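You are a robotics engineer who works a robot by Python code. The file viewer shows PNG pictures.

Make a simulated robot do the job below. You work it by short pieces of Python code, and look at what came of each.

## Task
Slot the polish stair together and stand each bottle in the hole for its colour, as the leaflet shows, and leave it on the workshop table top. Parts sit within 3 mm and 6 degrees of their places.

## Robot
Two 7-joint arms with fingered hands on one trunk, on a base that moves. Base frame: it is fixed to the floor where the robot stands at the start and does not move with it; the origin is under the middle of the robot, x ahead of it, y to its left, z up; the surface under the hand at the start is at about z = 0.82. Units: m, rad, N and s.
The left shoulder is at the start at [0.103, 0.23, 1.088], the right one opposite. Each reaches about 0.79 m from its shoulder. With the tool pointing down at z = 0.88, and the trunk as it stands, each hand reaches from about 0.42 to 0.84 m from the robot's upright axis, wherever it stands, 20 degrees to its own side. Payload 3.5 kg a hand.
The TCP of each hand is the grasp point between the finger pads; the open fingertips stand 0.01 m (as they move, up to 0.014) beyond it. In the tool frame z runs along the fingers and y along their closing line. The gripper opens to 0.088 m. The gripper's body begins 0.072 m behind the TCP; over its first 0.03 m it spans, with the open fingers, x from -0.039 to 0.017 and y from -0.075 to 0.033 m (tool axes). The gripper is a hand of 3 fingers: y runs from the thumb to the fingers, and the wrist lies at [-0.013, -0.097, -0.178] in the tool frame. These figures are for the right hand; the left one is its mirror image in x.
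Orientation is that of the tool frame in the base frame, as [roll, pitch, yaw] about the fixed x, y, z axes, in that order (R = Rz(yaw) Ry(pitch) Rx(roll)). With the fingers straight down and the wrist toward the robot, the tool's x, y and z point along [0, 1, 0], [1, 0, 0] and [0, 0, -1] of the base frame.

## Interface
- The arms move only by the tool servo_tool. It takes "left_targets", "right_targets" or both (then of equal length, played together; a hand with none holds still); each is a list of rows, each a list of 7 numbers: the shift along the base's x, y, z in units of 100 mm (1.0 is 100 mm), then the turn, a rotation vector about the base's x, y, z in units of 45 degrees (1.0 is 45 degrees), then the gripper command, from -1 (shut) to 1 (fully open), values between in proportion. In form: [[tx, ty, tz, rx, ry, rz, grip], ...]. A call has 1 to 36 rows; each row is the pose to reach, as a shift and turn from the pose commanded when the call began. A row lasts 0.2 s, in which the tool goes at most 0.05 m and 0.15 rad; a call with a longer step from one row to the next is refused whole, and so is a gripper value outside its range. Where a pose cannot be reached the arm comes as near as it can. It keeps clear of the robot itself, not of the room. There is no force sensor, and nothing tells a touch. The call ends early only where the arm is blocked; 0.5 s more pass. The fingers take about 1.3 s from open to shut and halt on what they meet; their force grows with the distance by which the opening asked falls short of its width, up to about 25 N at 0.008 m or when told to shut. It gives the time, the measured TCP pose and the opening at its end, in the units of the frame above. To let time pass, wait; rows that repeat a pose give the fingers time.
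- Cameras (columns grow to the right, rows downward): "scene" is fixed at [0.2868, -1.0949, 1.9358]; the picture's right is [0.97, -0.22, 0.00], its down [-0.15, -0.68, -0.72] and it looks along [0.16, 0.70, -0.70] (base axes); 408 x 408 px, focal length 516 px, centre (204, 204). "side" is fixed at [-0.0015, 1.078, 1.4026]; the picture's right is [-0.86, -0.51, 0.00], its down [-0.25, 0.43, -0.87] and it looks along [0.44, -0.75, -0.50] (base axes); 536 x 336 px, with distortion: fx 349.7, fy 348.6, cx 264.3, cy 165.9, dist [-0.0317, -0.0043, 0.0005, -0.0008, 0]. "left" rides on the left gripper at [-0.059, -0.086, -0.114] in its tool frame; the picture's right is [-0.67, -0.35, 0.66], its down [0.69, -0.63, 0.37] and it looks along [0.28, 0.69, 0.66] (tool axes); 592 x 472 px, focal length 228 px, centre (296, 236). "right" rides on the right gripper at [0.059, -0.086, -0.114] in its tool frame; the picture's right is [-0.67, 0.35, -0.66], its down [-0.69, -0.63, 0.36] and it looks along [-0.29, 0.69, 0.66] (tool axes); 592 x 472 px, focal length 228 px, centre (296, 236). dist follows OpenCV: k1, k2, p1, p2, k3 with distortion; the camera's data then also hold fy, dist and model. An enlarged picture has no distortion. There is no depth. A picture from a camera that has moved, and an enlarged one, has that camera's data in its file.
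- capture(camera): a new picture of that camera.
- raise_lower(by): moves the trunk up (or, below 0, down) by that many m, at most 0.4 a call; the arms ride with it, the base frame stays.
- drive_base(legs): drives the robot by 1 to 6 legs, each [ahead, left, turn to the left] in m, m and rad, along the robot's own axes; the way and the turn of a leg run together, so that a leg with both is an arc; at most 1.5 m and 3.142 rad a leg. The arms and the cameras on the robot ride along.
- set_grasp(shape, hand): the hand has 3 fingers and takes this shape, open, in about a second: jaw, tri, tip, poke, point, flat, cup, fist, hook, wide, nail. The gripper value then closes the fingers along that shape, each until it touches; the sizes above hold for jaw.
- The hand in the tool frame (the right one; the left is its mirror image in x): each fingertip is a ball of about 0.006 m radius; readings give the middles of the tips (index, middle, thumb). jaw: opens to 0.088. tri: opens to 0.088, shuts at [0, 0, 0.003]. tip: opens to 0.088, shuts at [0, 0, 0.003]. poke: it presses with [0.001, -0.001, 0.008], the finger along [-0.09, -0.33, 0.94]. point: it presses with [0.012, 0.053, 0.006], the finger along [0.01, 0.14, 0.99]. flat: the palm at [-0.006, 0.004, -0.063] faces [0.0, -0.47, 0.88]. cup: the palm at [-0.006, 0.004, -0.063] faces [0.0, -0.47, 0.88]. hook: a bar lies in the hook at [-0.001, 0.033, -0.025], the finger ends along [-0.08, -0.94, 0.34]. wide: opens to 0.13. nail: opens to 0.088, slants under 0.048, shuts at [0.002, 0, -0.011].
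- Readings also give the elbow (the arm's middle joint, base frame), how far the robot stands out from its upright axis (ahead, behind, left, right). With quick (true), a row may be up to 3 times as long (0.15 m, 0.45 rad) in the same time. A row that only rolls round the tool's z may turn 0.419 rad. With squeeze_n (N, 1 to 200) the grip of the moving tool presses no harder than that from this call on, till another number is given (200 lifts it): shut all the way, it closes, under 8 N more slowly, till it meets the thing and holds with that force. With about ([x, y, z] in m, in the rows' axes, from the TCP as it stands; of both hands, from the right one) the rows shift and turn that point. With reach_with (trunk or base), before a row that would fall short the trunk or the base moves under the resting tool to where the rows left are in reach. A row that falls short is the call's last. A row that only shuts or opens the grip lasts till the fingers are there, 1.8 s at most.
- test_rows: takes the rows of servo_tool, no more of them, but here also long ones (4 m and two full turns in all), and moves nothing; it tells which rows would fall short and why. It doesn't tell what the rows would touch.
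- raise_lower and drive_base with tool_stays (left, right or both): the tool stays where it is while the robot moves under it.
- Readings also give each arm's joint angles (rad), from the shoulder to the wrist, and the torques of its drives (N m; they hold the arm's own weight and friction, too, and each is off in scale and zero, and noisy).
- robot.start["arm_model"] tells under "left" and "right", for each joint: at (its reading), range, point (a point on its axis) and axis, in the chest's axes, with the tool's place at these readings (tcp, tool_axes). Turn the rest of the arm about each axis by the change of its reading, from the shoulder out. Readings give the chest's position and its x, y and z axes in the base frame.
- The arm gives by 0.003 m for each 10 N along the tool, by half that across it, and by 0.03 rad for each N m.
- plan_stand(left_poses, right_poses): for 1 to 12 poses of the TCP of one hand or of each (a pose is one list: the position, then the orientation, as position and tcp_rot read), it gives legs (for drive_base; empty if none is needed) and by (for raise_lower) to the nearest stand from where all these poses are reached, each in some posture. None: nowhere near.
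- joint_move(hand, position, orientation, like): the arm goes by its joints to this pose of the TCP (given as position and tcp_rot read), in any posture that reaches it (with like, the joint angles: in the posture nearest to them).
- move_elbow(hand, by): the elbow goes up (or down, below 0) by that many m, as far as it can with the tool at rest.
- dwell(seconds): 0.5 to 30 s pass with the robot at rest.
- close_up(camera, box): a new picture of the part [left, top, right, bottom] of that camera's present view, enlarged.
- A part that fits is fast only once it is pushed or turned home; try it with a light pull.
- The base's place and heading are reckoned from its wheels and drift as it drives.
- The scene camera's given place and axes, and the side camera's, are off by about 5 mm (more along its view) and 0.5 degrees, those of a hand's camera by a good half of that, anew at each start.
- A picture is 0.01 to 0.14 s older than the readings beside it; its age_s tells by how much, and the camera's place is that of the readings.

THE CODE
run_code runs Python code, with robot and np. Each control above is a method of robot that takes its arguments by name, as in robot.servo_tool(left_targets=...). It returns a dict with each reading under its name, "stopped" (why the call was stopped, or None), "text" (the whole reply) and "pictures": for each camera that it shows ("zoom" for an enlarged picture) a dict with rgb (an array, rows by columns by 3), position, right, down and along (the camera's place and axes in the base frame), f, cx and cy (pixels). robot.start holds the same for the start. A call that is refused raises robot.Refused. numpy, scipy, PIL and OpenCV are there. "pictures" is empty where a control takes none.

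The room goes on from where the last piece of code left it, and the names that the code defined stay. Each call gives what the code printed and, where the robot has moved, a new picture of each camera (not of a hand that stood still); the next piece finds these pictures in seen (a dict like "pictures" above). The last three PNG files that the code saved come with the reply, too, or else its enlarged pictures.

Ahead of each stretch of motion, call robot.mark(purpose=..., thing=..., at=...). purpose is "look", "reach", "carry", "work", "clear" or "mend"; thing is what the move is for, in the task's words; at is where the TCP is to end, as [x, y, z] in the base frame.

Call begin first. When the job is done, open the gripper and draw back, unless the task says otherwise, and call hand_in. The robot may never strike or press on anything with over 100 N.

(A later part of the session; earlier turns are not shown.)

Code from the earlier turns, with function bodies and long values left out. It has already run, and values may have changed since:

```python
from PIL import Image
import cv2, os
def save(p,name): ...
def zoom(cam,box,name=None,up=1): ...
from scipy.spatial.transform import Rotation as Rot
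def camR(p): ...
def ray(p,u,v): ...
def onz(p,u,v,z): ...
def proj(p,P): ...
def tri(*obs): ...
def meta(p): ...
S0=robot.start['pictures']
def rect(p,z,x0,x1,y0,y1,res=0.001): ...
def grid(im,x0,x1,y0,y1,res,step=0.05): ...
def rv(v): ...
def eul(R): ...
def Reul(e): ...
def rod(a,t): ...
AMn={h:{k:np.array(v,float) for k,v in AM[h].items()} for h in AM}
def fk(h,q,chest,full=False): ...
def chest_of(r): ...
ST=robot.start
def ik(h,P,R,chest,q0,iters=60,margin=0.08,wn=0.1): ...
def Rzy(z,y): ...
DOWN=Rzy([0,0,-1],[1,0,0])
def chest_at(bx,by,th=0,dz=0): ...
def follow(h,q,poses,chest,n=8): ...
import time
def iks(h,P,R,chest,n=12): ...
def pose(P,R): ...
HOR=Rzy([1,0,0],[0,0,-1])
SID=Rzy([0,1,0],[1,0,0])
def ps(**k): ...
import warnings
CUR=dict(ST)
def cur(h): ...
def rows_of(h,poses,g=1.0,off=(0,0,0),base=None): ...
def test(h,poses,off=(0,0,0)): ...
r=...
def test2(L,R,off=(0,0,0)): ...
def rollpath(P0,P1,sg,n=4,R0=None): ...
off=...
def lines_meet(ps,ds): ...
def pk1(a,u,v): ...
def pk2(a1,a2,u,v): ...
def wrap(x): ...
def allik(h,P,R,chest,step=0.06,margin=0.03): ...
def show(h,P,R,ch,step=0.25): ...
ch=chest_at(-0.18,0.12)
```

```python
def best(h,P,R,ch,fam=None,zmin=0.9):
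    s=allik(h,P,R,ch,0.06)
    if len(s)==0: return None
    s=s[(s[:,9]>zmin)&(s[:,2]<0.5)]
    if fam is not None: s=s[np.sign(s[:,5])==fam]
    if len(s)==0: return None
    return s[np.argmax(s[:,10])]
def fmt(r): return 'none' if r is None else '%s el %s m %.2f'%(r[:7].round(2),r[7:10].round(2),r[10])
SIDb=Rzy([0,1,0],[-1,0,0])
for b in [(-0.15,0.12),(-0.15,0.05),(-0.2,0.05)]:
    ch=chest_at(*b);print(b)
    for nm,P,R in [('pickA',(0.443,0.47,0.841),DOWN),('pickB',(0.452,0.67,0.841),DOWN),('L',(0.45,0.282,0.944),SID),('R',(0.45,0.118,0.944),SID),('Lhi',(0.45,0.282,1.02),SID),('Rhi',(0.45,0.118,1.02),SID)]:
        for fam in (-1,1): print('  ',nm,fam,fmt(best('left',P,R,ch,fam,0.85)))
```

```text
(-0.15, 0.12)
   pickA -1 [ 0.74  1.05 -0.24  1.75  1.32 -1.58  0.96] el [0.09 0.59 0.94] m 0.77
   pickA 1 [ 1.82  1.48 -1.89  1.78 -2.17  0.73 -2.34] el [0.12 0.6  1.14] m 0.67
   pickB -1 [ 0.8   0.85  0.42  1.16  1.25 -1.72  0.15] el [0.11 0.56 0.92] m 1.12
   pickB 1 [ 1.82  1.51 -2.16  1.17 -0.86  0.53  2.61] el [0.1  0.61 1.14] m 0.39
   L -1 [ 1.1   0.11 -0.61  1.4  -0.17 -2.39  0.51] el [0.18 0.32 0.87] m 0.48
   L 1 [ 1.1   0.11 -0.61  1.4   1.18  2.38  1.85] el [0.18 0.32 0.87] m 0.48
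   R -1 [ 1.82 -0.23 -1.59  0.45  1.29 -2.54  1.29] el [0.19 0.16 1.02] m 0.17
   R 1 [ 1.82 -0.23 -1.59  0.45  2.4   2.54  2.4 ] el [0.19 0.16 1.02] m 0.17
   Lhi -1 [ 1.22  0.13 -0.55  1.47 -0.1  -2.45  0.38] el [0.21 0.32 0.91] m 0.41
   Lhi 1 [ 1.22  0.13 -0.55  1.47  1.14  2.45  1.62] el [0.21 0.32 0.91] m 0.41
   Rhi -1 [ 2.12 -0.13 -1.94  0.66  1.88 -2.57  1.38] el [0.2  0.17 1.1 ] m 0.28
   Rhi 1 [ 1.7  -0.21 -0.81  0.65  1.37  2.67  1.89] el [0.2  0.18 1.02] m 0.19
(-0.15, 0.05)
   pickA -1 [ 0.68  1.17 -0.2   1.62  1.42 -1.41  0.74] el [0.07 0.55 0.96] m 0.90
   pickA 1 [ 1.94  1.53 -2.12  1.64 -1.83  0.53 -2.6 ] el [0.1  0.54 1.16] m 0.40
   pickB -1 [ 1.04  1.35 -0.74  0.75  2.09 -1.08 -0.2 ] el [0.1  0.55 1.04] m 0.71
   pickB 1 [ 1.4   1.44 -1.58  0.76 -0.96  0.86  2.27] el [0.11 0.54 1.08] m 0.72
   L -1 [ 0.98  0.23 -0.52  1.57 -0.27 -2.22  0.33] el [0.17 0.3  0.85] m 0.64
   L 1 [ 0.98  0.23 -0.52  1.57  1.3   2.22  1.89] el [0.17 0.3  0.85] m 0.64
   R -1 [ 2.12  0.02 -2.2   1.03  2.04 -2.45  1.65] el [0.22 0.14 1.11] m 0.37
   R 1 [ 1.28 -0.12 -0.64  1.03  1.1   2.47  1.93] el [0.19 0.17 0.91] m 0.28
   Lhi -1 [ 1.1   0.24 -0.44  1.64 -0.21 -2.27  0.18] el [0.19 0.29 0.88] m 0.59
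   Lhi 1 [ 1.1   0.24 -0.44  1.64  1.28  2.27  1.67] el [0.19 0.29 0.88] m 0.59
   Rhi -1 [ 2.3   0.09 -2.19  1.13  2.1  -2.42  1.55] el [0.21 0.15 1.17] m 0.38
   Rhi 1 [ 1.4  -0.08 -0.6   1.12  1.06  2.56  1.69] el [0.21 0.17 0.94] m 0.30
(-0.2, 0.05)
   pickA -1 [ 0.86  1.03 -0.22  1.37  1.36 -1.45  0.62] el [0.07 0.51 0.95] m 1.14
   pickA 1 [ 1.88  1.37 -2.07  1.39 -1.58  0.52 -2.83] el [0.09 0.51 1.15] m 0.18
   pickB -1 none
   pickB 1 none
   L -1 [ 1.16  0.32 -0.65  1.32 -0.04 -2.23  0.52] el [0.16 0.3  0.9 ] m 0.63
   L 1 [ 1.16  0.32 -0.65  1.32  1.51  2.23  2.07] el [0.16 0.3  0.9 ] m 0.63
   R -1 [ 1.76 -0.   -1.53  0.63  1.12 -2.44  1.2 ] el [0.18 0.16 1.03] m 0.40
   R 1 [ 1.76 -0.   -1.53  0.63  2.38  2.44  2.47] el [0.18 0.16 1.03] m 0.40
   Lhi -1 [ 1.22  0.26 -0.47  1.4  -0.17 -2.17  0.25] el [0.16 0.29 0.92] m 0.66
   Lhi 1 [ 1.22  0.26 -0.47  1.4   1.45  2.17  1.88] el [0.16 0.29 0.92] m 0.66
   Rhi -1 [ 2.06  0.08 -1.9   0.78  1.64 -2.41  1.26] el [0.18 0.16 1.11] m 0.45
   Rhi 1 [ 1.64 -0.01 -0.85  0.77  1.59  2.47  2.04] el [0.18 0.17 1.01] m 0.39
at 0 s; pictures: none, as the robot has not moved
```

```python
SIZE={'scene':(408,408),'side':(536,336),'left':(592,472),'right':(592,472)}
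def big(cam,box=None,scale=4):
    W,H=SIZE[cam]
    if box is None: box=[0,0,W,H]
    x0,y0,x1,y1=[int(round(b)) for b in box];x0=max(x0,0);y0=max(y0,0);x1=min(x1,W);y1=min(y1,H)
    tw=int(W/scale);th=int(H/scale)
    nx=max(1,int(np.ceil((x1-x0-6)/(tw-6))));ny=max(1,int(np.ceil((y1-y0-6)/(th-6))))
    xs=np.linspace(x0,x1-tw,nx) if nx>1 else [(x0+x1-tw)/2];ys=np.linspace(y0,y1-th,ny) if ny>1 else [(y0+y1-th)/2]
    b=S0[cam];f=b['f']*scale;cx=(b['cx']-x0)*scale;cy=(b['cy']-y0)*scale
    ow,oh=int((x1-x0)*scale),int((y1-y0)*scale)
    acc=np.zeros((oh,ow,3),np.float32);wt=np.zeros((oh,ow),np.float32);pos=[];ax=[]
    for yy in ys:
        for xx in xs:
            xa=int(np.clip(round(xx),0,W-tw));ya=int(np.clip(round(yy),0,H-th))
            z=robot.close_up(camera=cam,box=[xa,ya,xa+tw,ya+th])['pictures']['zoom']
            s=f/z['f'];M=np.array([[s,0,cx-0.5-s*(z['cx']-0.5)],[0,s,cy-0.5-s*(z['cy']-0.5)]])
            h_,w_=z['rgb'].shape[:2]
            wy=np.minimum(np.arange(h_)+0.5,h_-np.arange(h_)-0.5);wx=np.minimum(np.arange(w_)+0.5,w_-np.arange(w_)-0.5)
            w=np.clip(np.minimum(wy[:,None],wx[None,:])/20,0,1).astype(np.float32)**2
            ww=cv2.warpAffine(w,M,(ow,oh),flags=cv2.INTER_LINEAR)
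            acc+=cv2.warpAffine(z['rgb'].astype(np.float32),M,(ow,oh),flags=cv2.INTER_CUBIC,borderMode=cv2.BORDER_REPLICATE)*ww[...,None];wt+=ww
            pos.append(z['position']);ax.append([z['right'],z['down'],z['along']])
    rgb=np.clip(acc/np.maximum(wt,1e-6)[...,None],0,255).astype(np.uint8);ax=np.mean(ax,0)
    return dict(rgb=rgb,position=np.mean(pos,0),right=ax[0],down=ax[1],along=ax[2],f=f,cx=cx,cy=cy,cam=cam,scale=scale,spread=float(np.ptp(np.array(pos),axis=0).max()))
t=time.time()
PIC={}
PIC['sc0']=big('scene',[95,70,320,390],6);print(time.time()-t)
PIC['sd0']=big('side',[130,75,395,320],6)
PIC['r0']=big('right',[0,0,310,472],4)
PIC['l0']=big('left',[220,140,592,472],4)
print(time.time()-t,[(k,v['rgb'].shape,v['spread']) for k,v in PIC.items()])
save(PIC['sd0'],'a.png');save(PIC['r0'],'b.png');save(PIC['l0'],'c.png')
```

```text
33.881110191345215
102.98872184753418 [('sc0', (1920, 1350, 3), 0.0), ('sd0', (1470, 1590, 3), 0.0), ('r0', (1888, 1240, 3), 0.0), ('l0', (1328, 1488, 3), 0.0)]
at 0 s; pictures: a.png, b.png, c.png
```

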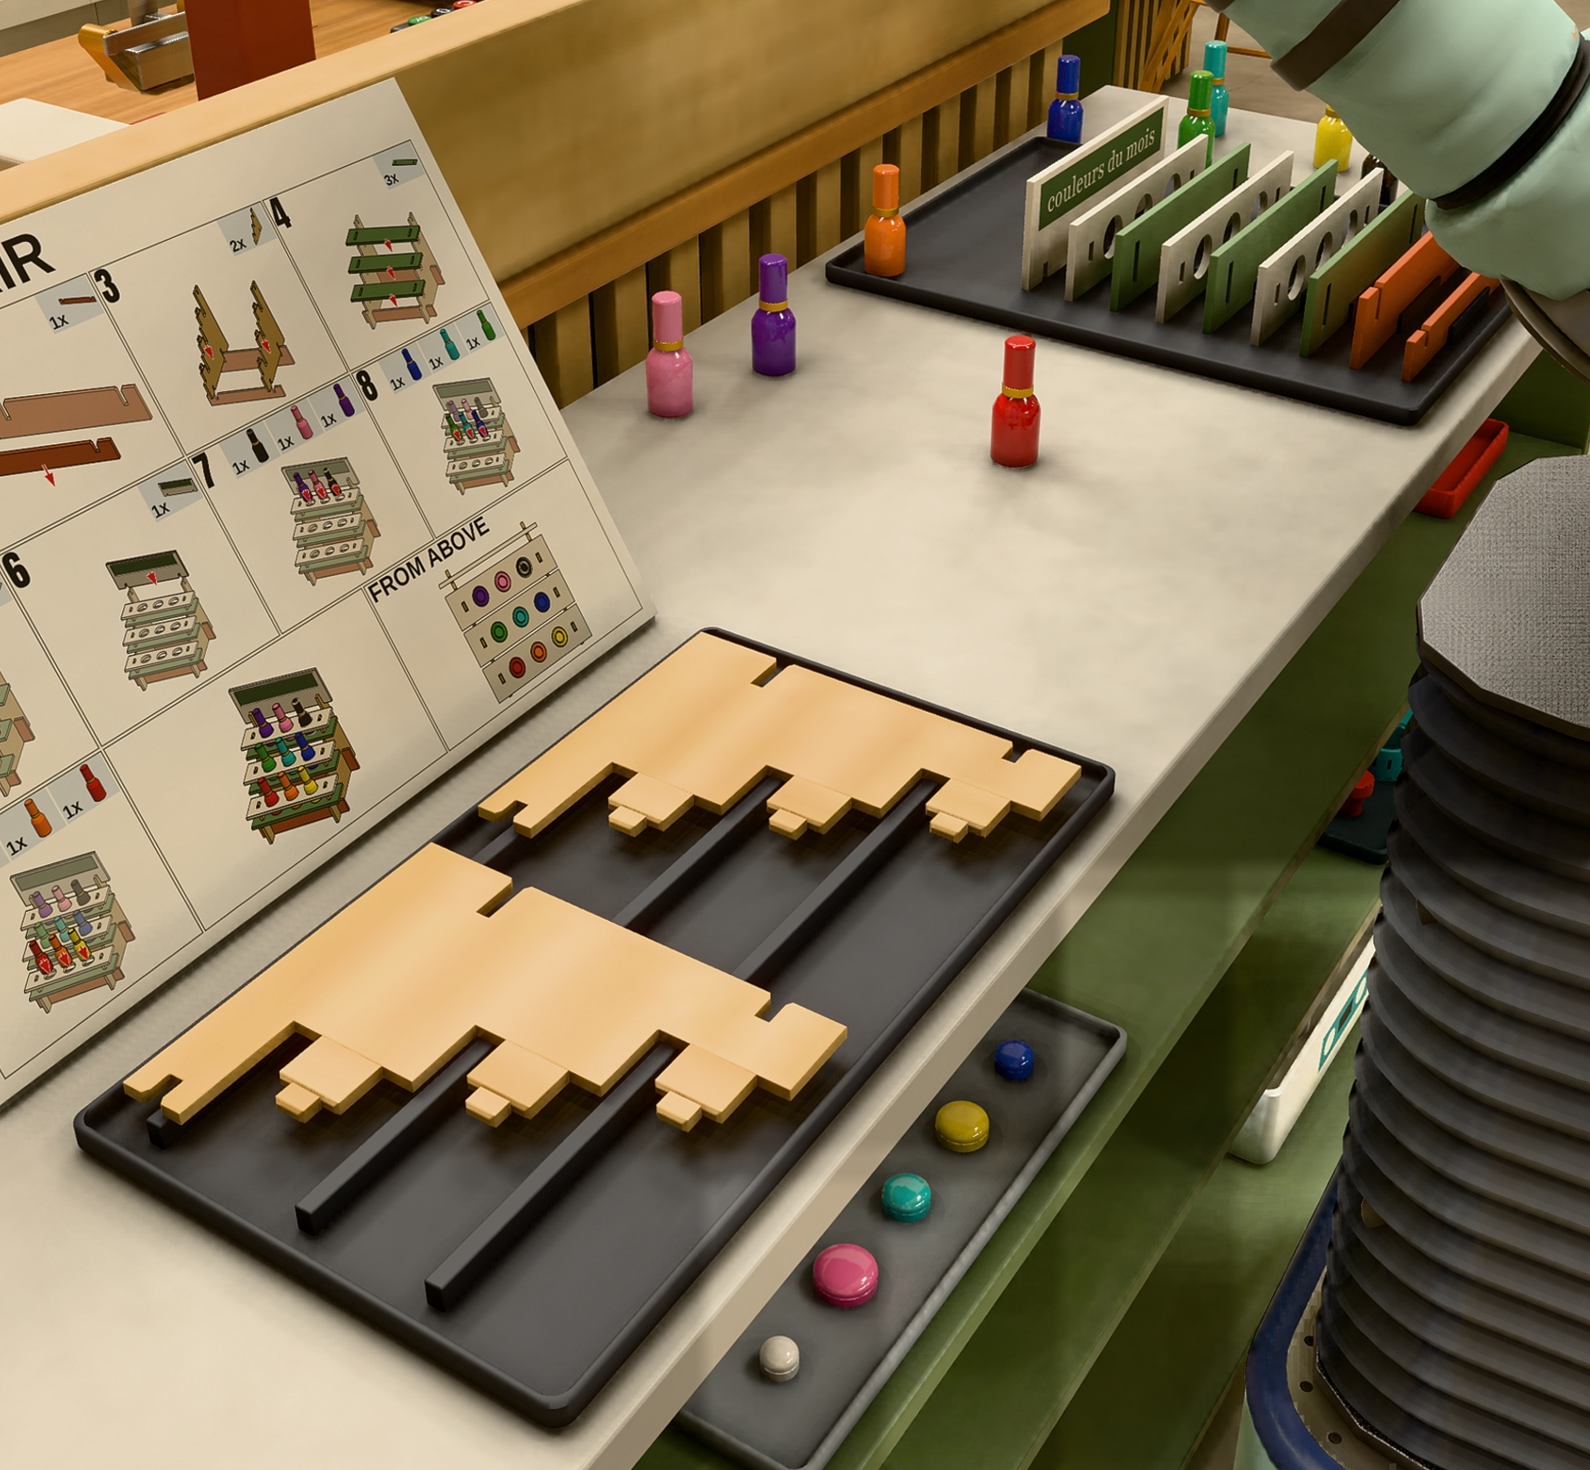

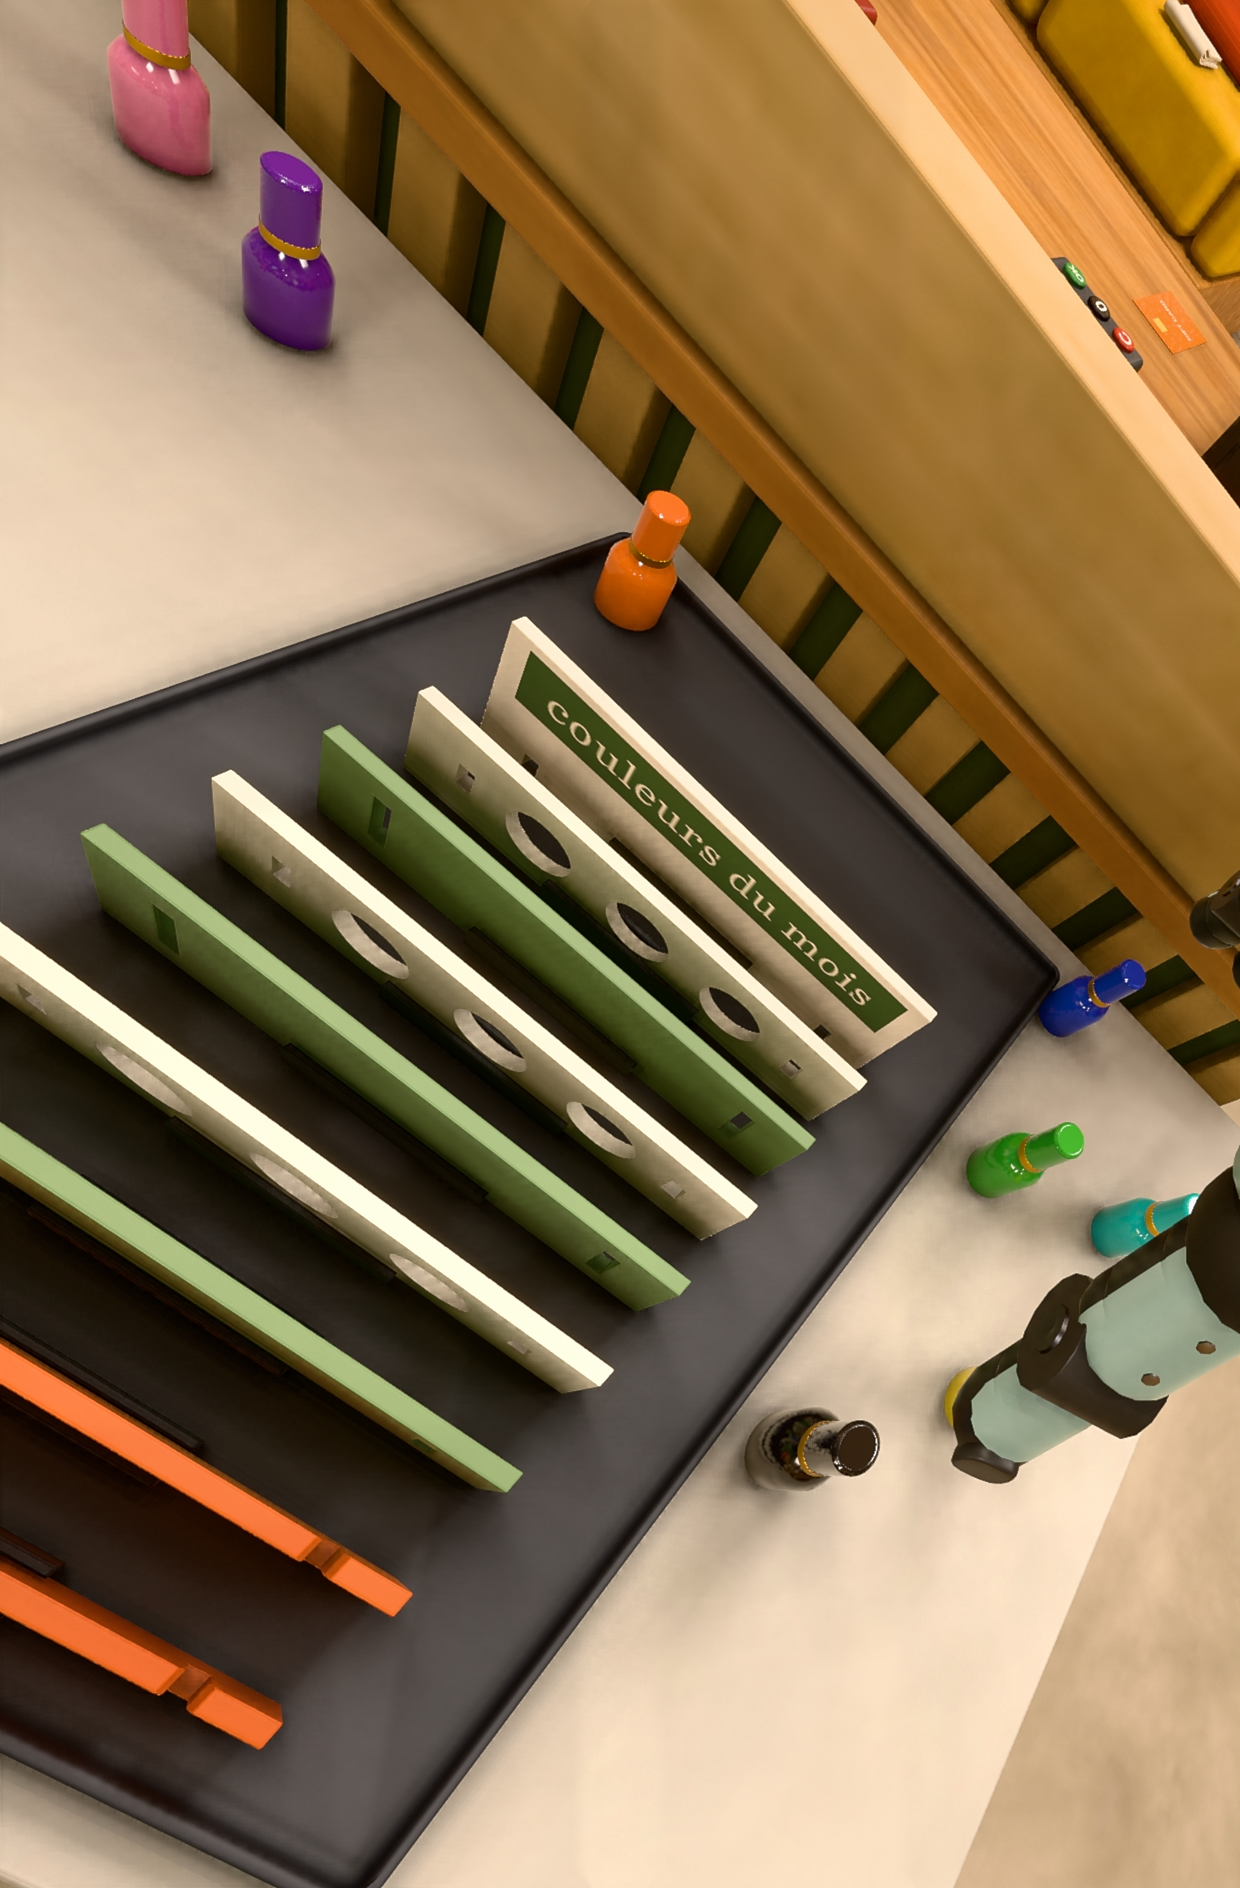

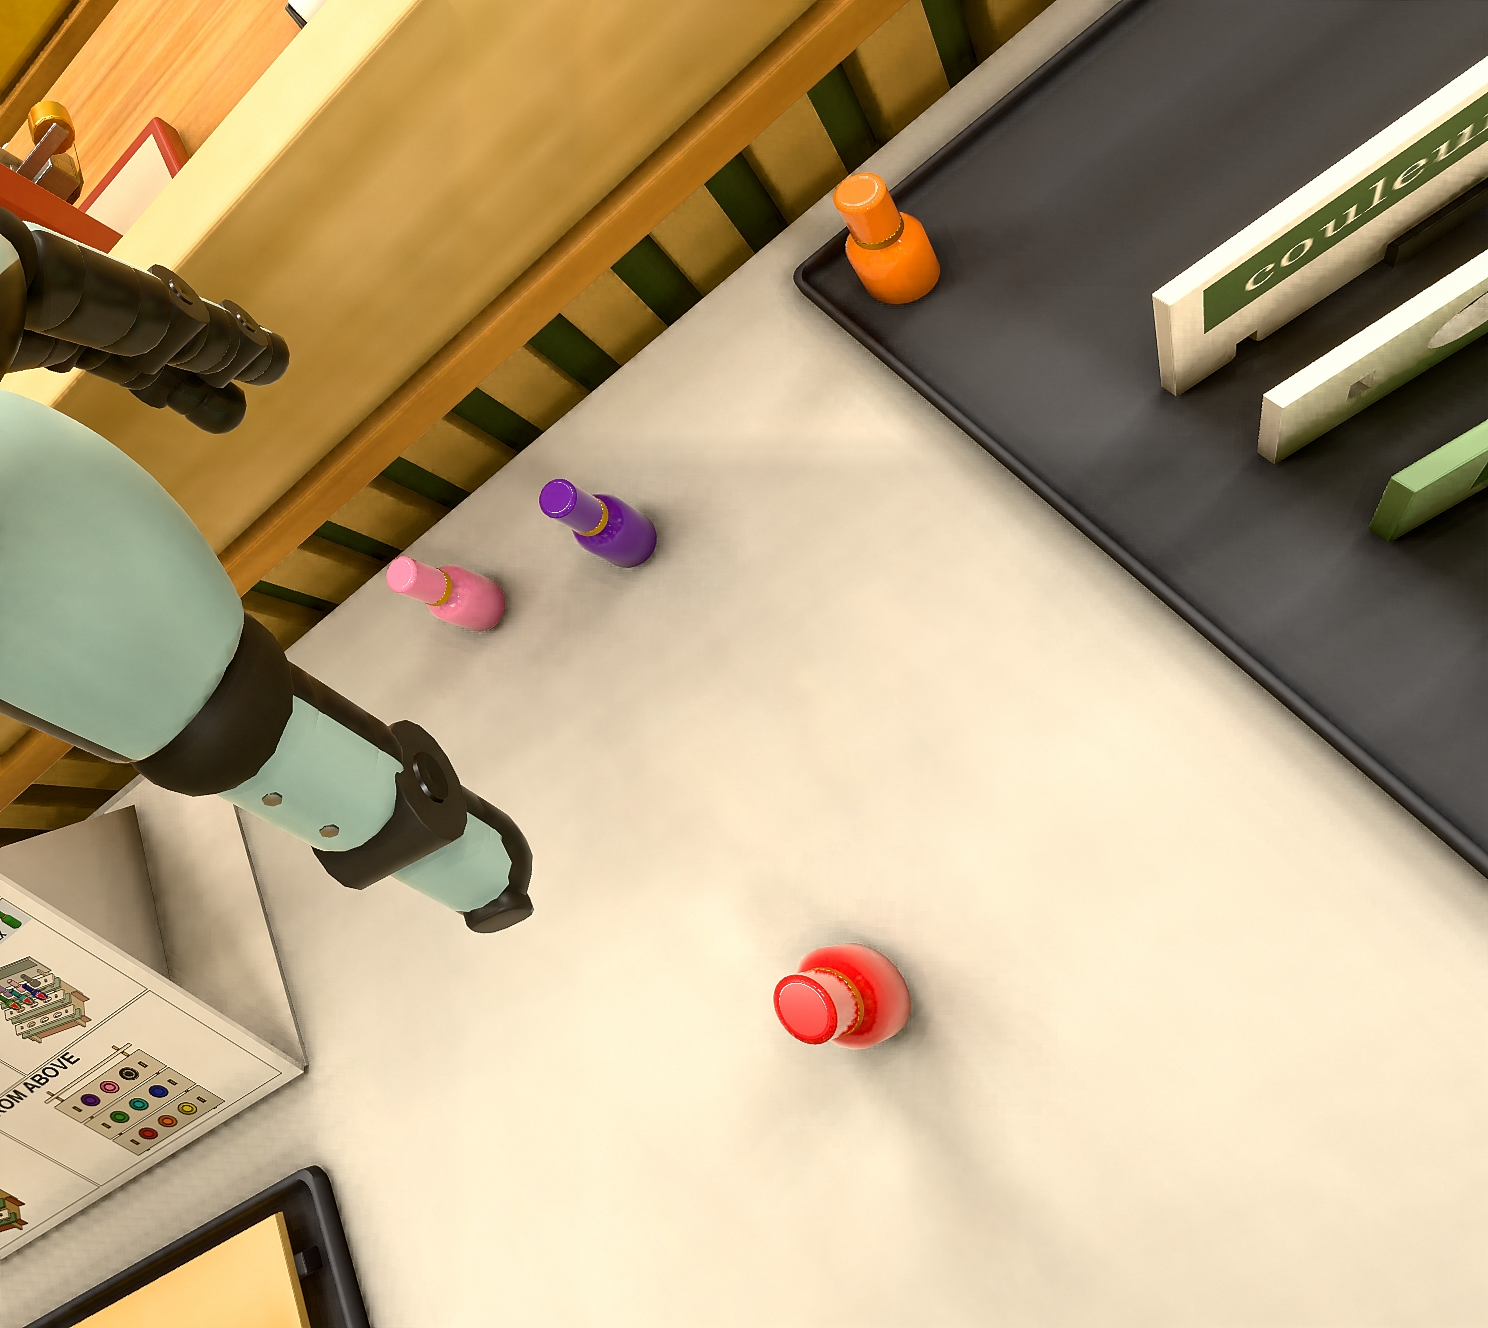

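```python
print(os.cpu_count())
save(PIC['sc0'],'a.png')
for k in PIC: print(k,meta(PIC[k]))
def handeye(h,p,r):
    P=np.array(r[h+'_position']);R=Reul(r[h+'_tcp_rot']);return R.T@(p['position']-P),R.T@camR(p)
for h in('left','right'): print(handeye(h,S0[h],ST))
```

```text
2
sc0 {'position': array([ 0.2868, -1.0949,  1.9358]), 'right': array([ 0.975 , -0.2224,  0.    ]), 'down': array([-0.1549, -0.6791, -0.7175]), 'along': array([ 0.1595,  0.6995, -0.6966]), 'f': 3094.7999999999997, 'cx': 654.0, 'cy': 804.0, 'cam': 'scene', 'scale': 6, 'spread': 0.0}
sd0 {'position': array([-0.0015,  1.078 ,  1.4026]), 'right': array([-0.8619, -0.5071,  0.    ]), 'down': array([-0.2535,  0.4309, -0.866 ]), 'along': array([ 0.4391, -0.7464, -0.5   ]), 'f': 2098.2, 'cx': 805.8000000000001, 'cy': 545.4000000000001, 'cam': 'side', 'scale': 6, 'spread': 0.0}
r0 {'position': array([ 0.3234, -0.3239,  1.2566]), 'right': array([ 0.3489, -0.6705,  0.6547]), 'down': array([-0.6294, -0.6853, -0.3663]), 'along': array([ 0.6943, -0.2843, -0.6612]), 'f': 914.0, 'cx': 1184.0, 'cy': 944.0, 'cam': 'right', 'scale': 4, 'spread': 0.0}
l0 {'position': array([ 0.4377, -0.0569,  1.2574]), 'right': array([-0.3483, -0.6693, -0.6563]), 'down': array([-0.6298,  0.6856, -0.365 ]), 'along': array([ 0.6943,  0.2861, -0.6603]), 'f': 914.0, 'cx': 304.0, 'cy': 384.0, 'cam': 'left', 'scale': 4, 'spread': 0.0}
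(array([-0.0595, -0.0879, -0.1147]), array([[-0.6699,  0.6854,  0.2854],
       [-0.3467, -0.6287,  0.6961],
       [ 0.6565,  0.3674,  0.6588]]))
(array([ 0.0597, -0.0868, -0.1146]), array([[-0.6686, -0.6863, -0.2864],
       [ 0.3492, -0.6298,  0.6938],
       [-0.6565,  0.3639,  0.6607]]))
at 0 s; pictures: a.png
```

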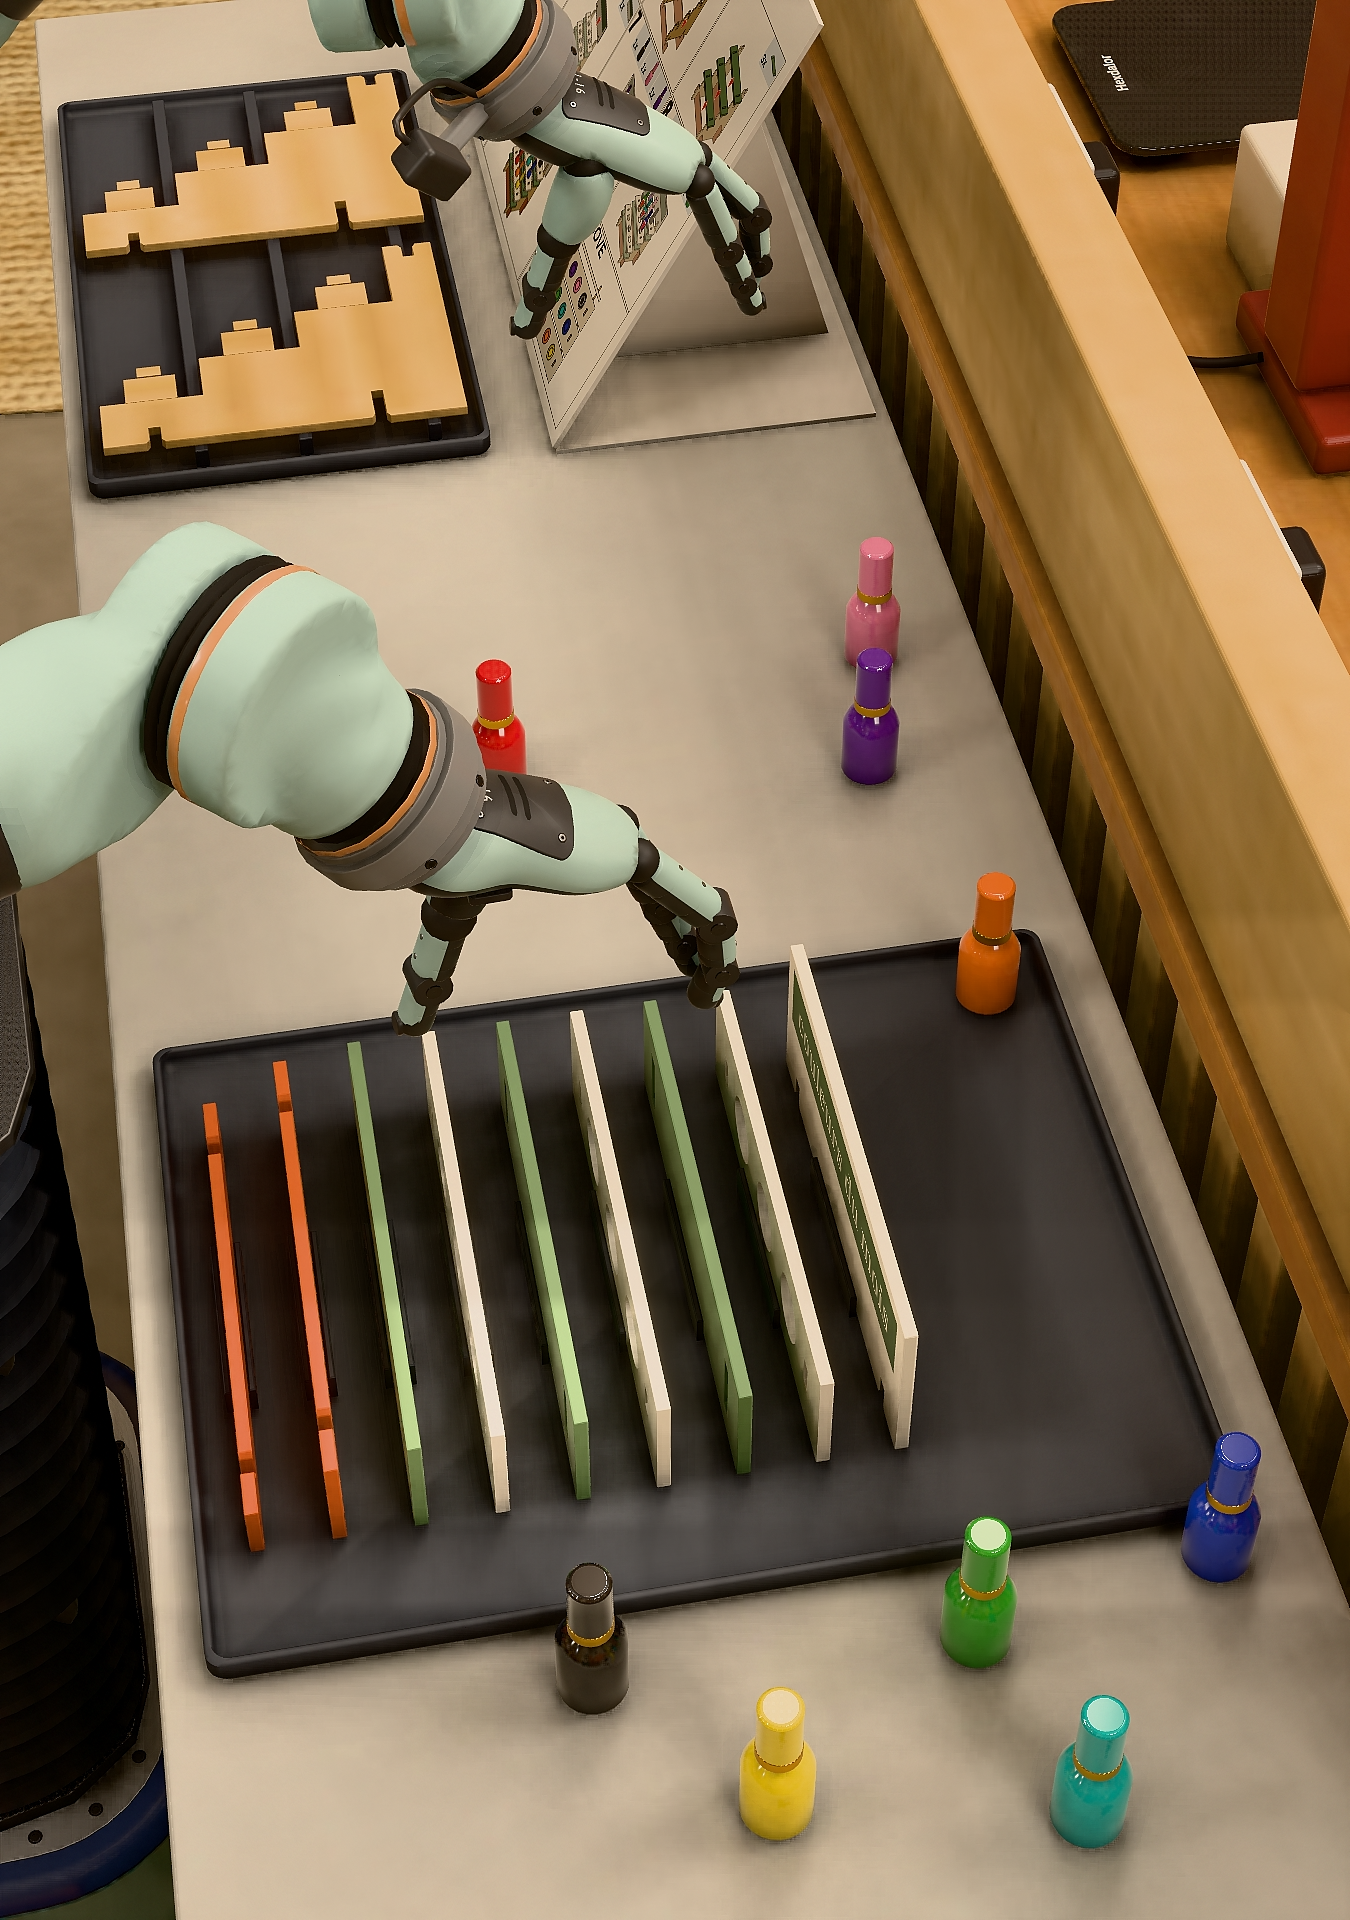

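```python
LIB=r'''
PAR={};PRI={}
def par(n,v,sig=None,mean=None):
    PAR[n]=np.array(v,float).copy()
    if sig is not None: PRI[n]=(np.array(v if mean is None else mean,float).copy(),np.ones(len(PAR[n]))*np.array(sig,float))
    elif n in PRI: del PRI[n]
def rod3(v):
    t=np.sqrt(v[0]*v[0]+v[1]*v[1]+v[2]*v[2])
    return np.eye(3) if t<1e-12 else rod(v/t,t)
def camdeps(k):
    p=PIC[k];d=['cam_'+p['cam']]
    if p['cam'] in('left','right'): d+=['stand%d'%p['stand'],'pic_'+p['grp']]
    return d
def campose(k):
    p=PIC[k];c=PAR['cam_'+p['cam']];R=p['R0'];o=p['position']+R@c[:3];R=R@rod3(c[3:6])
    if p['cam'] in('left','right'):
        e=PAR['pic_'+p['grp']];o=o+e[:3];R=rod3(e[3:])@R
        s=PAR['stand%d'%p['stand']];Rz=rod3(np.array([0,0,s[2]]));o=Rz@o+np.array([s[0],s[1],0]);R=Rz@R
    return o,R
def pj(k,X,cp=None):
    p=PIC[k];o,R=cp or campose(k);q=(np.atleast_2d(X)-o)@R;f=p['f']*(1+PAR['cam_'+p['cam']][6])
    return np.stack([p['cx']+f*q[:,0]/q[:,2],p['cy']+f*q[:,1]/q[:,2]],1)
def cpic(k):
    p=dict(PIC[k]);o,R=campose(k);p.update(position=o,right=R[:,0],down=R[:,1],along=R[:,2],f=p['f']*(1+PAR['cam_'+p['cam']][6]));return p
PICSIG=[0.0004]*3+[0.0012]*3
def addpic(k,p,stand,grp=None):
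    p['stand']=stand;p['grp']=grp or k;p['R0']=camR(p);p['position']=np.array(p['position'],float);PIC[k]=p
    if p['cam'] in('left','right') and 'pic_'+p['grp'] not in PAR: par('pic_'+p['grp'],np.zeros(6),PICSIG)
def solve(blocks,free,iters=6,cov=False,verbose=False):
    free=[f for f in dict.fromkeys(free)];idx={};n=0
    for f in free: idx[f]=np.arange(n,n+len(PAR[f]));n+=len(PAR[f])
    for it in range(iters):
        H=np.eye(n)*1e-3;g=np.zeros(n);cost=0
        for f in free:
            if f in PRI:
                m,s=PRI[f];H[idx[f],idx[f]]+=1/s**2;g[idx[f]]+=(PAR[f]-m)/s**2
        for b in blocks:
            dp=[d for d in dict.fromkeys(b['deps']) if d in idx]
            if not dp: continue
            r=b['f']();w=b.get('w',1.0)/(1+(r/b.get('c',2.0))**2);J=[];ii=[]
            for d in dp:
                for j in range(len(PAR[d])):
                    PAR[d][j]+=1e-6;J.append((b['f']()-r)/1e-6);PAR[d][j]-=1e-6;ii.append(idx[d][j])
            J=np.array(J);H[np.ix_(ii,ii)]+=(J*w)@J.T;g[ii]+=(J*w)@r;cost+=(w*r*r).sum()
        dx=-np.linalg.solve(H,g)
        for f in free: PAR[f]+=dx[idx[f]]
        if verbose: print('it',it,round(cost,1),np.abs(dx).max())
        if np.abs(dx).max()<1e-5: break
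    if cov:
        C=np.sqrt(np.diag(np.linalg.inv(H)));return {f:C[idx[f]] for f in free}
def ptblock(k,name,uv,sig=1.5):
    return dict(f=lambda:(pj(k,PAR[name])[0]-np.array(uv))/sig,deps=camdeps(k)+[name],c=3.0,tag=(k,name))
'''
exec(LIB)
for c in('scene','side'): par('cam_'+c,np.zeros(7),[0.005,0.005,0.01,0.009,0.009,0.009,0.0005])
for c in('left','right'): par('cam_'+c,np.zeros(7),[0.003,0.003,0.004,0.005,0.005,0.005,0.0005])
par('stand0',np.zeros(3),[1e-5]*3)
for k in list(PIC): addpic(k,PIC[k],0)
PTS={'sfF':dict(sc0=(791,947),sd0=(1035,180),r0=(512,622),l0=(1168,305)),'sfB':dict(sc0=(803,945),sd0=(1026,178),r0=(525,618),l0=(1153,295)),
'snF':dict(sc0=(903,1338),r0=(932,1021),sd0=(1167,97)),'g3fF':dict(sc0=(644,1002),r0=(324,732),sd0=(1124,227),l0=(1412,490)),'g3fB':dict(sc0=(656,1001),r0=(340,726),sd0=(1114,225),l0=(1393,475)),
'g3nF':dict(sc0=(738,1398),r0=(808,1148),sd0=(1250,143)),'r2nF':dict(sc0=(325,1471),r0=(395,1615)),'r2fF':dict(sc0=(274,1063),sd0=(1366,296)),
'r1nF':dict(sc0=(246,1512),r0=(262,1749)),'r1fF':dict(sc0=(203,1105),sd0=(1415,341)),
'Abb':dict(sc0=(467,404),sd0=(702,633),l0=(277,1212)),'Afb':dict(sc0=(104,447),sd0=(1080,767)),'Bfb':dict(sc0=(87,251),sd0=(847,1027)),'Bpt':dict(sc0=(392,73),sd0=(123,1081)),
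'leaf':dict(sc0=(556,449),sd0=(655,617),l0=(303,1069)),
'red':dict(sc0=(494,671),sd0=(1020,341),l0=(803,1009)),'purple':dict(sc0=(875,659),sd0=(773,259),r0=(292,170),l0=(557,498)),'pink':dict(sc0=(876,547),sd0=(667,297),l0=(402,575)),
'orange':dict(sc0=(996,886),sd0=(886,169),r0=(668,511),l0=(858,192)),'blue':dict(sc0=(1239,1448),sd0=(1069,59),r0=(1132,975)),'green':dict(sc0=(988,1534),sd0=(1201,74),r0=(1069,1140)),'black':dict(sc0=(589,1581),r0=(857,1447)),'teal':dict(sc0=(1105,1714),sd0=(1215,43))}
PB=[]
for n,o in PTS.items():
    par('p_'+n,tri(*[(PIC[k],*uv) for k,uv in o.items()])[0])
    PB+=[ptblock(k,'p_'+n,uv) for k,uv in o.items()]
CAMS=['cam_scene','cam_side','cam_left','cam_right']
C=solve(PB,CAMS+['p_'+n for n in PTS],15,cov=True)
for c in CAMS: print(c,PAR[c],C[c])
for n in PTS: print(n,PAR['p_'+n],[np.round(b['f']()*1.5,1).tolist() for b in PB if b['tag'][1]=='p_'+n])
```

```text
cam_scene [ 0.0019 -0.0019  0.0027 -0.0041 -0.0071  0.0035  0.    ] [0.0039 0.0036 0.0065 0.0026 0.0028 0.0035 0.0005]
cam_side [-0.      0.0019  0.      0.0025 -0.0018  0.0084 -0.    ] [0.0039 0.0042 0.0068 0.0032 0.003  0.0042 0.0005]
cam_left [ 0.0003 -0.0006 -0.0007 -0.0049 -0.0006  0.0066 -0.    ] [0.0023 0.0022 0.0025 0.0034 0.004  0.003  0.0005]
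cam_right [-0.0002  0.0004 -0.0008  0.0023  0.0059  0.0002 -0.    ] [0.0023 0.0022 0.0026 0.0035 0.0038 0.0028 0.0005]
sfF [ 0.5532 -0.1692  0.9063] [[-0.1, -0.8], [-0.9, -0.2], [0.5, 0.5], [0.2, 0.5]]
sfB [ 0.5585 -0.1696  0.9063] [[-0.5, -0.0], [1.3, 0.3], [0.3, 0.2], [-0.6, -0.2]]
snF [ 0.5441 -0.388   0.9052] [[1.8, 0.0], [-2.0, 0.5], [0.9, -1.7]]
g3fF [ 0.4852 -0.1665  0.8837] [[0.0, -1.4], [0.1, -0.2], [-0.5, 3.4], [0.6, -0.6]]
g3fB [ 0.4904 -0.1672  0.8839] [[-0.7, -1.6], [0.7, -0.1], [2.8, 3.4], [-0.2, -0.6]]
g3nF [ 0.4764 -0.3849  0.8812] [[1.5, -0.2], [-1.5, 1.4], [-0.7, -1.5]]
r2nF [ 0.307  -0.378   0.8758] [[0.4, -0.0], [-0.1, 0.2]]
r2fF [ 0.3159 -0.1577  0.8748] [[0.3, -0.1], [0.4, 0.1]]
r1nF [ 0.273  -0.3765  0.8556] [[-0.3, -0.0], [0.1, -0.1]]
r1fF [ 0.2814 -0.1557  0.8523] [[-0.1, 0.0], [-0.2, -0.1]]
Abb [0.4934 0.3435 0.8435] [[0.4, 3.3], [-0.4, -0.5], [-1.3, 0.8]]
Afb [0.2839 0.3547 0.8433] [[-0.1, 0.1], [-0.1, -0.0]]
Bfb [0.2923 0.5536 0.8438] [[-0.3, 0.2], [-0.2, -0.1]]
Bpt [0.5095 0.713  0.8453] [[0.3, -0.3], [0.2, 0.1]]
leaf [0.5397 0.318  0.8246] [[-0.9, -0.7], [-0.3, 0.0], [0.7, -0.5]]
red [0.457  0.0558 0.8968] [[-1.4, 0.3], [0.2, -0.1], [-0.4, -0.6]]
purple [0.6463 0.0199 0.898 ] [[0.7, -0.4], [-0.3, -0.8], [-1.0, 0.9], [-0.1, -0.3]]
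pink [0.6702 0.1042 0.898 ] [[0.4, 0.3], [0.3, -0.1], [-0.3, 0.3]]
orange [ 0.6568 -0.1503  0.902 ] [[0.9, 0.6], [0.3, -0.1], [1.4, -2.3], [1.2, 2.0]]
blue [ 0.6595 -0.4628  0.8963] [[-1.7, 1.2], [-1.4, 0.2], [1.4, -1.8]]
green [ 0.5519 -0.4778  0.8963] [[-0.7, 0.5], [-0.5, -0.2], [0.3, -0.6]]
black [ 0.3977 -0.4636  0.8967] [[0.2, -0.1], [-0.1, 0.2]]
teal [ 0.5715 -0.5609  0.8968] [[-0.1, 0.1], [-0.2, -0.1]]
at 0 s; pictures: none, as the robot has not moved
```

```python
LIB2=r'''
from matplotlib.path import Path as MPath
''' 
try:
    exec(LIB2);print('mpl ok')
except Exception as e: print(e)
LIB2=r'''
from scipy.ndimage import map_coordinates, gaussian_filter1d
def slot(u,y0,dep,w,c,dirn):
    # notch in an edge at height y0 going to y0+dep (dep may be negative); dirn=+1 when walking toward +x
    s=np.sign(dep);p=[(u-w/2-c,y0),(u-w/2,y0+s*c),(u-w/2,y0+dep),(u+w/2,y0+dep),(u+w/2,y0+s*c),(u+w/2+c,y0)]
    return p if dirn>0 else p[::-1]
def shape(kind):
    d=PAR['d_'+kind];skip=set()
    if kind=='side':
        L,T,h1,ri,H,bw,bh,sw,sh,u1,d1,u2,d2,w,u3,d3,c=d
        p=[(0,0)]+slot(u1,0,d1,w,c,1)+slot(u2,0,d2,w,c,1)+[(L,0),(L,H)]+slot(u3,H,-d3,w,c,-1)+[(3*T,H)]
        for i in(2,1,0):
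            h=h1+ri*i;u=T*(i+0.5);n=len(p)
            p+=[(T*(i+1),h),(u+bw/2,h),(u+bw/2,h+bh),(u+sw/2,h+bh),(u+sw/2,h+bh+sh),(u-sw/2,h+bh+sh),(u-sw/2,h+bh),(u-bw/2,h+bh),(u-bw/2,h),(T*i,h)]
            skip|={(0,n+2),(0,n+4),(0,n+6)}
        return [np.array(p)],skip
    if kind in('rail1','rail2'):
        L,H,s,dep,w,c=d
        return [np.array([(-L/2,0),(L/2,0),(L/2,H)]+slot(s,H,-dep,w,c,-1)+slot(-s,H,-dep,w,c,-1)+[(-L/2,H)])],skip
    if kind=='sign':
        L,H,s,dep,w,c=d
        return [np.array([(-L/2,0)]+slot(-s,0,dep,w,c,1)+slot(s,0,dep,w,c,1)+[(L/2,0),(L/2,H),(-L/2,H)])],skip
    L,W,s,mw,ml=d[:5]
    ps=[np.array([(-L/2,-W/2),(L/2,-W/2),(L/2,W/2),(-L/2,W/2)])]
    for x in(-s,s): ps.append(np.array([(x-mw/2,-ml/2),(x-mw/2,ml/2),(x+mw/2,ml/2),(x+mw/2,-ml/2)]))
    if kind=='white':
        a=-np.arange(20)*2*np.pi/20
        for x in(-d[5],0,d[5]): ps.append(np.stack([x+d[6]/2*1.008*np.cos(a),d[6]/2*1.008*np.sin(a)],1))
    return ps,skip
OBJ={}
def addobj(n,kind,t,R,sig=None):
    OBJ[n]=dict(kind=kind,t0=np.array(t,float),R0=np.array(R,float));par('o_'+n,np.zeros(6),sig if sig is not None else [0.02]*3+[0.2]*3)
def opose(n):
    o=OBJ[n];e=PAR['o_'+n];return o['t0']+e[:3],rod3(e[3:])@o['R0']
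def verts(n):
    ps,_=shape(OBJ[n]['kind']);t,R=opose(n);v=np.vstack(ps);th=PAR['thick'][0]/2
    V=np.vstack([np.c_[v,np.full(len(v),th)],np.c_[v,np.full(len(v),-th)]]);return V@R.T+t
def inpoly(ps,q):
    ins=np.zeros(len(q),bool)
    for p in ps:
        a=p;b=np.roll(p,-1,0);x=q[:,0:1];y=q[:,1:2]
        with np.errstate(all='ignore'): cr=((a[:,1]>y)!=(b[:,1]>y))&(x<(b[:,0]-a[:,0])*(y-a[:,1])/(b[:,1]-a[:,1])+a[:,0])
        ins^=(cr.sum(1)%2==1)
    return ins
def occluded(X,o,names):
    occ=np.zeros(len(X),bool);th=PAR['thick'][0]/2
    for n in names:
        ps,_=shape(OBJ[n]['kind']);t,R=opose(n);Xl=(X-t)@R;ol=(o-t)@R;D=ol-Xl;Ln=np.linalg.norm(D,axis=1)
        for z in np.linspace(-th*0.97,th*0.97,5):
            with np.errstate(all='ignore'): s=(z-Xl[:,2])/D[:,2]
            m=(s*Ln>0.0006)&(s<1)
            if m.any(): occ[m]|=inpoly(ps,(Xl[m]+s[m,None]*D[m])[:,:2])
    return occ
def edgelist(n,o):
    ps,skip=shape(OBJ[n]['kind']);t,R=opose(n);ol=(o-t)@R;th=PAR['thick'][0]/2;N=sum(len(p) for p in ps);E=[];k0=0
    for pi,p in enumerate(ps):
        m=len(p);dv=np.roll(p,-1,0)-p;nr=np.stack([dv[:,1],-dv[:,0]],1);nr/=np.linalg.norm(nr,axis=1)[:,None]+1e-12
        wv=((ol[:2]-p)*nr).sum(1)
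        for i in range(m):
            a,b=k0+i,k0+(i+1)%m
            if (pi,i) not in skip:
                if ol[2]>th or wv[i]>0: E.append((a,b,(ol[2]>th)!=(wv[i]>0),a+N,b+N))
                if ol[2]<-th or wv[i]>0: E.append((a+N,b+N,(ol[2]<-th)!=(wv[i]>0),a,b))
            if m!=20 or pi==0:
                if (wv[i]>0 or wv[i-1]>0) and abs(nr[i]@nr[i-1])<0.5 and (pi,i) not in skip and (pi,(i-1)%m) not in skip: E.append((a,a+N,(wv[i]>0)!=(wv[i-1]>0),a,a+N))
        k0+=m
    return E
def samples(k,n,occl,sp=12):
    cp=campose(k);V=verts(n);E=edgelist(n,cp[0]);uv=pj(k,V,cp);dep=(V-cp[0])@cp[1][:,2];S=[];Hh,Ww=PIC[k]['rgb'].shape[:2]
    for a,b,sil,a2,b2 in E:
        if min(dep[a],dep[b])<0.01: continue
        l=np.linalg.norm(uv[a]-uv[b])
        if l<7: continue
        m=int(np.clip(l/sp,1,30))
        for s in (np.arange(m)+0.5)/m: S.append((a,b,s,sil))
    if not S: return None
    S=np.array(S);a=S[:,0].astype(int);b=S[:,1].astype(int);X=V[a]+(V[b]-V[a])*S[:,2:3];p=pj(k,X,cp)
    ok=(p[:,0]>8)&(p[:,1]>8)&(p[:,0]<Ww-8)&(p[:,1]<Hh-8)
    ok[ok]&=~occluded(X[ok],cp[0],occl)
    if PIC[k].get('mask') is not None and ok.any(): ok[ok]&=PIC[k]['mask'][p[ok,1].astype(int),p[ok,0].astype(int)]==0
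    if not ok.any(): return None
    d=uv[b]-uv[a];d/=np.linalg.norm(d,axis=1)[:,None]
    return a[ok],b[ok],p[ok],d[ok],S[ok,3]
def measure(k,n,occl,rad=6,thr=5,sp=12):
    s=samples(k,n,occl,sp)
    if s is None: return None
    a,b,p,d,sil=s;nr=np.stack([-d[:,1],d[:,0]],1);ts=np.arange(-rad-2,rad+2.01,0.5);al=np.arange(-3,3.1,1.5)
    G=p[:,None,None,:]+ts[None,:,None,None]*nr[:,None,None,:]+al[None,None,:,None]*d[:,None,None,:]-0.5
    im=PIC[k]['rgb'];pr=np.stack([map_coordinates(im[...,c],[G[...,1],G[...,0]],order=1,mode='nearest',output=np.float32).mean(2) for c in range(3)],-1)
    g=np.linalg.norm(gaussian_filter1d(pr,1.6,axis=1,order=1),axis=2)*2
    pk=(g[:,1:-1]>=g[:,:-2])&(g[:,1:-1]>g[:,2:])&(np.abs(ts[1:-1])<=rad)
    sc=np.where(pk,np.minimum(g[:,1:-1],40)**0.7*np.exp(-0.5*(ts[1:-1]/(0.7*rad))**2),0);j=sc.argmax(1)+1;I=np.arange(len(j))
    ok=(sc.max(1)>0)&(g[I,j]>thr);den=g[I,j-1]-2*g[I,j]+g[I,j+1];off=np.where(den<0,0.5*(g[I,j-1]-g[I,j+1])/np.minimum(den,-1e-9),0)
    q=p+nr*(ts[j]+0.5*off)[:,None]
    if ok.sum()<3: return None
    a,b,q=a[ok],b[ok],q[ok];sg=max(0.7,rad/6)
    def f():
        uv=pj(k,verts(n));dd=uv[b]-uv[a];return ((q[:,0]-uv[a,0])*dd[:,1]-(q[:,1]-uv[a,1])*dd[:,0])/np.linalg.norm(dd,axis=1)/sg
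    return dict(f=f,deps=camdeps(k)+['o_'+n,'d_'+OBJ[n]['kind'],'thick'],c=1.5,w=0.3,tag=(k,n),q=q,sg=sg,a=a,b=b,nall=len(p))
def overlay(k,names,name='a.png',box=None,up=1,blocks=None,occl=None):
    im=PIC[k]['rgb'].copy()
    if box is None:
        uv=np.vstack([pj(k,verts(n)) for n in names]);box=[uv[:,0].min()-40,uv[:,1].min()-40,uv[:,0].max()+40,uv[:,1].max()+40]
    x0,y0,x1,y1=[int(v) for v in (max(box[0],0),max(box[1],0),min(box[2],im.shape[1]),min(box[3],im.shape[0]))]
    im=cv2.resize(im[y0:y1,x0:x1],None,fx=up,fy=up,interpolation=cv2.INTER_CUBIC)
    for n in names:
        cp=campose(k);V=verts(n);uv=pj(k,V,cp);dep=(V-cp[0])@cp[1][:,2];Xs=[]
        for a,b,*_ in edgelist(n,cp[0]):
            if min(dep[a],dep[b])<0.01: continue
            m=int(np.clip(np.linalg.norm(uv[a]-uv[b])*up/6,1,400));Xs.append(V[a]+(V[b]-V[a])*((np.arange(m)+0.5)/m)[:,None])
        if not Xs: continue
        X=np.vstack(Xs);X=X[~occluded(X,cp[0],occl or names)]
        for u,v in (pj(k,X,cp)-[x0,y0])*up-0.5:
            if abs(u)<1e4 and abs(v)<1e4: cv2.circle(im,(int(u*16),int(v*16)),12,(0,0,255),-1,cv2.LINE_AA,4)
    Image.fromarray(im).save(name)
def report(bl):
    for b in bl:
        if 'q' in b:
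            r=b['f']()*b['sg'];print(b['tag'],len(r),'/',b['nall'],'med %.2f inl %.2f'%(np.median(np.abs(r)),(np.abs(r)<1.2).mean()),end=' | ')
    print()
'''
exec(LIB2)
par('thick',[0.006],[0.0002])
par('d_side',[0.21,0.06,0.04,0.036,0.17,0.03,0.024,0.014,0.010,0.03,0.0135,0.16,0.026,0.0068,0.195,0.013,0.002],0.002)
par('d_rail1',[0.22,0.03,0.082,0.015,0.0068,0.002],0.003);par('d_rail2',[0.22,0.05,0.082,0.025,0.0068,0.002],0.003)
par('d_sign',[0.22,0.08,0.082,0.012,0.0068,0.002],0.003)
par('d_green',[0.22,0.057,0.082,0.007,0.031],0.003);par('d_white',[0.22,0.057,0.082,0.007,0.015,0.045,0.031],0.003)
def Rup(yaw): return rv([0,0,yaw])@np.array([[0,0,1.],[1,0,0],[0,1,0]])   # local X along +y, Y up, Z along +x
yaw=-0.0415;ex=np.array([np.cos(yaw),np.sin(yaw),0])
c_g3=np.array([0.4838,-0.2757,0.0])
RACK=[('rail1','rail1'),('rail2','rail2'),('g1','green'),('w1','white'),('g2','green'),('w2','white'),('g3','green'),('w3','white'),('sign','sign')]
for i,(n,kind) in enumerate(RACK):
    addobj(n,kind,c_g3+ex*0.034*(i-6)+[0,0,0.8245+(0.0285 if kind in('green','white') else 0)],Rup(yaw),[0.005]*3+[0.01,0.03,0.02])
addobj('A','side',[0.2839,0.3547,0.8405],rv([0,0,-0.045]),[0.005]*3+[0.003,0.003,0.03]);addobj('B','side',[0.2923,0.5536,0.8405],rv([0,0,-0.045]),[0.005]*3+[0.003,0.003,0.03])
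RN=[n for n,_ in RACK]
overlay('r0',RN,'a.png');overlay('sd0',RN,'b.png',up=2);overlay('sd0',['A','B'],'c.png')
```

```text
No module named 'matplotlib'
at 0 s; pictures: a.png, b.png, c.png
```

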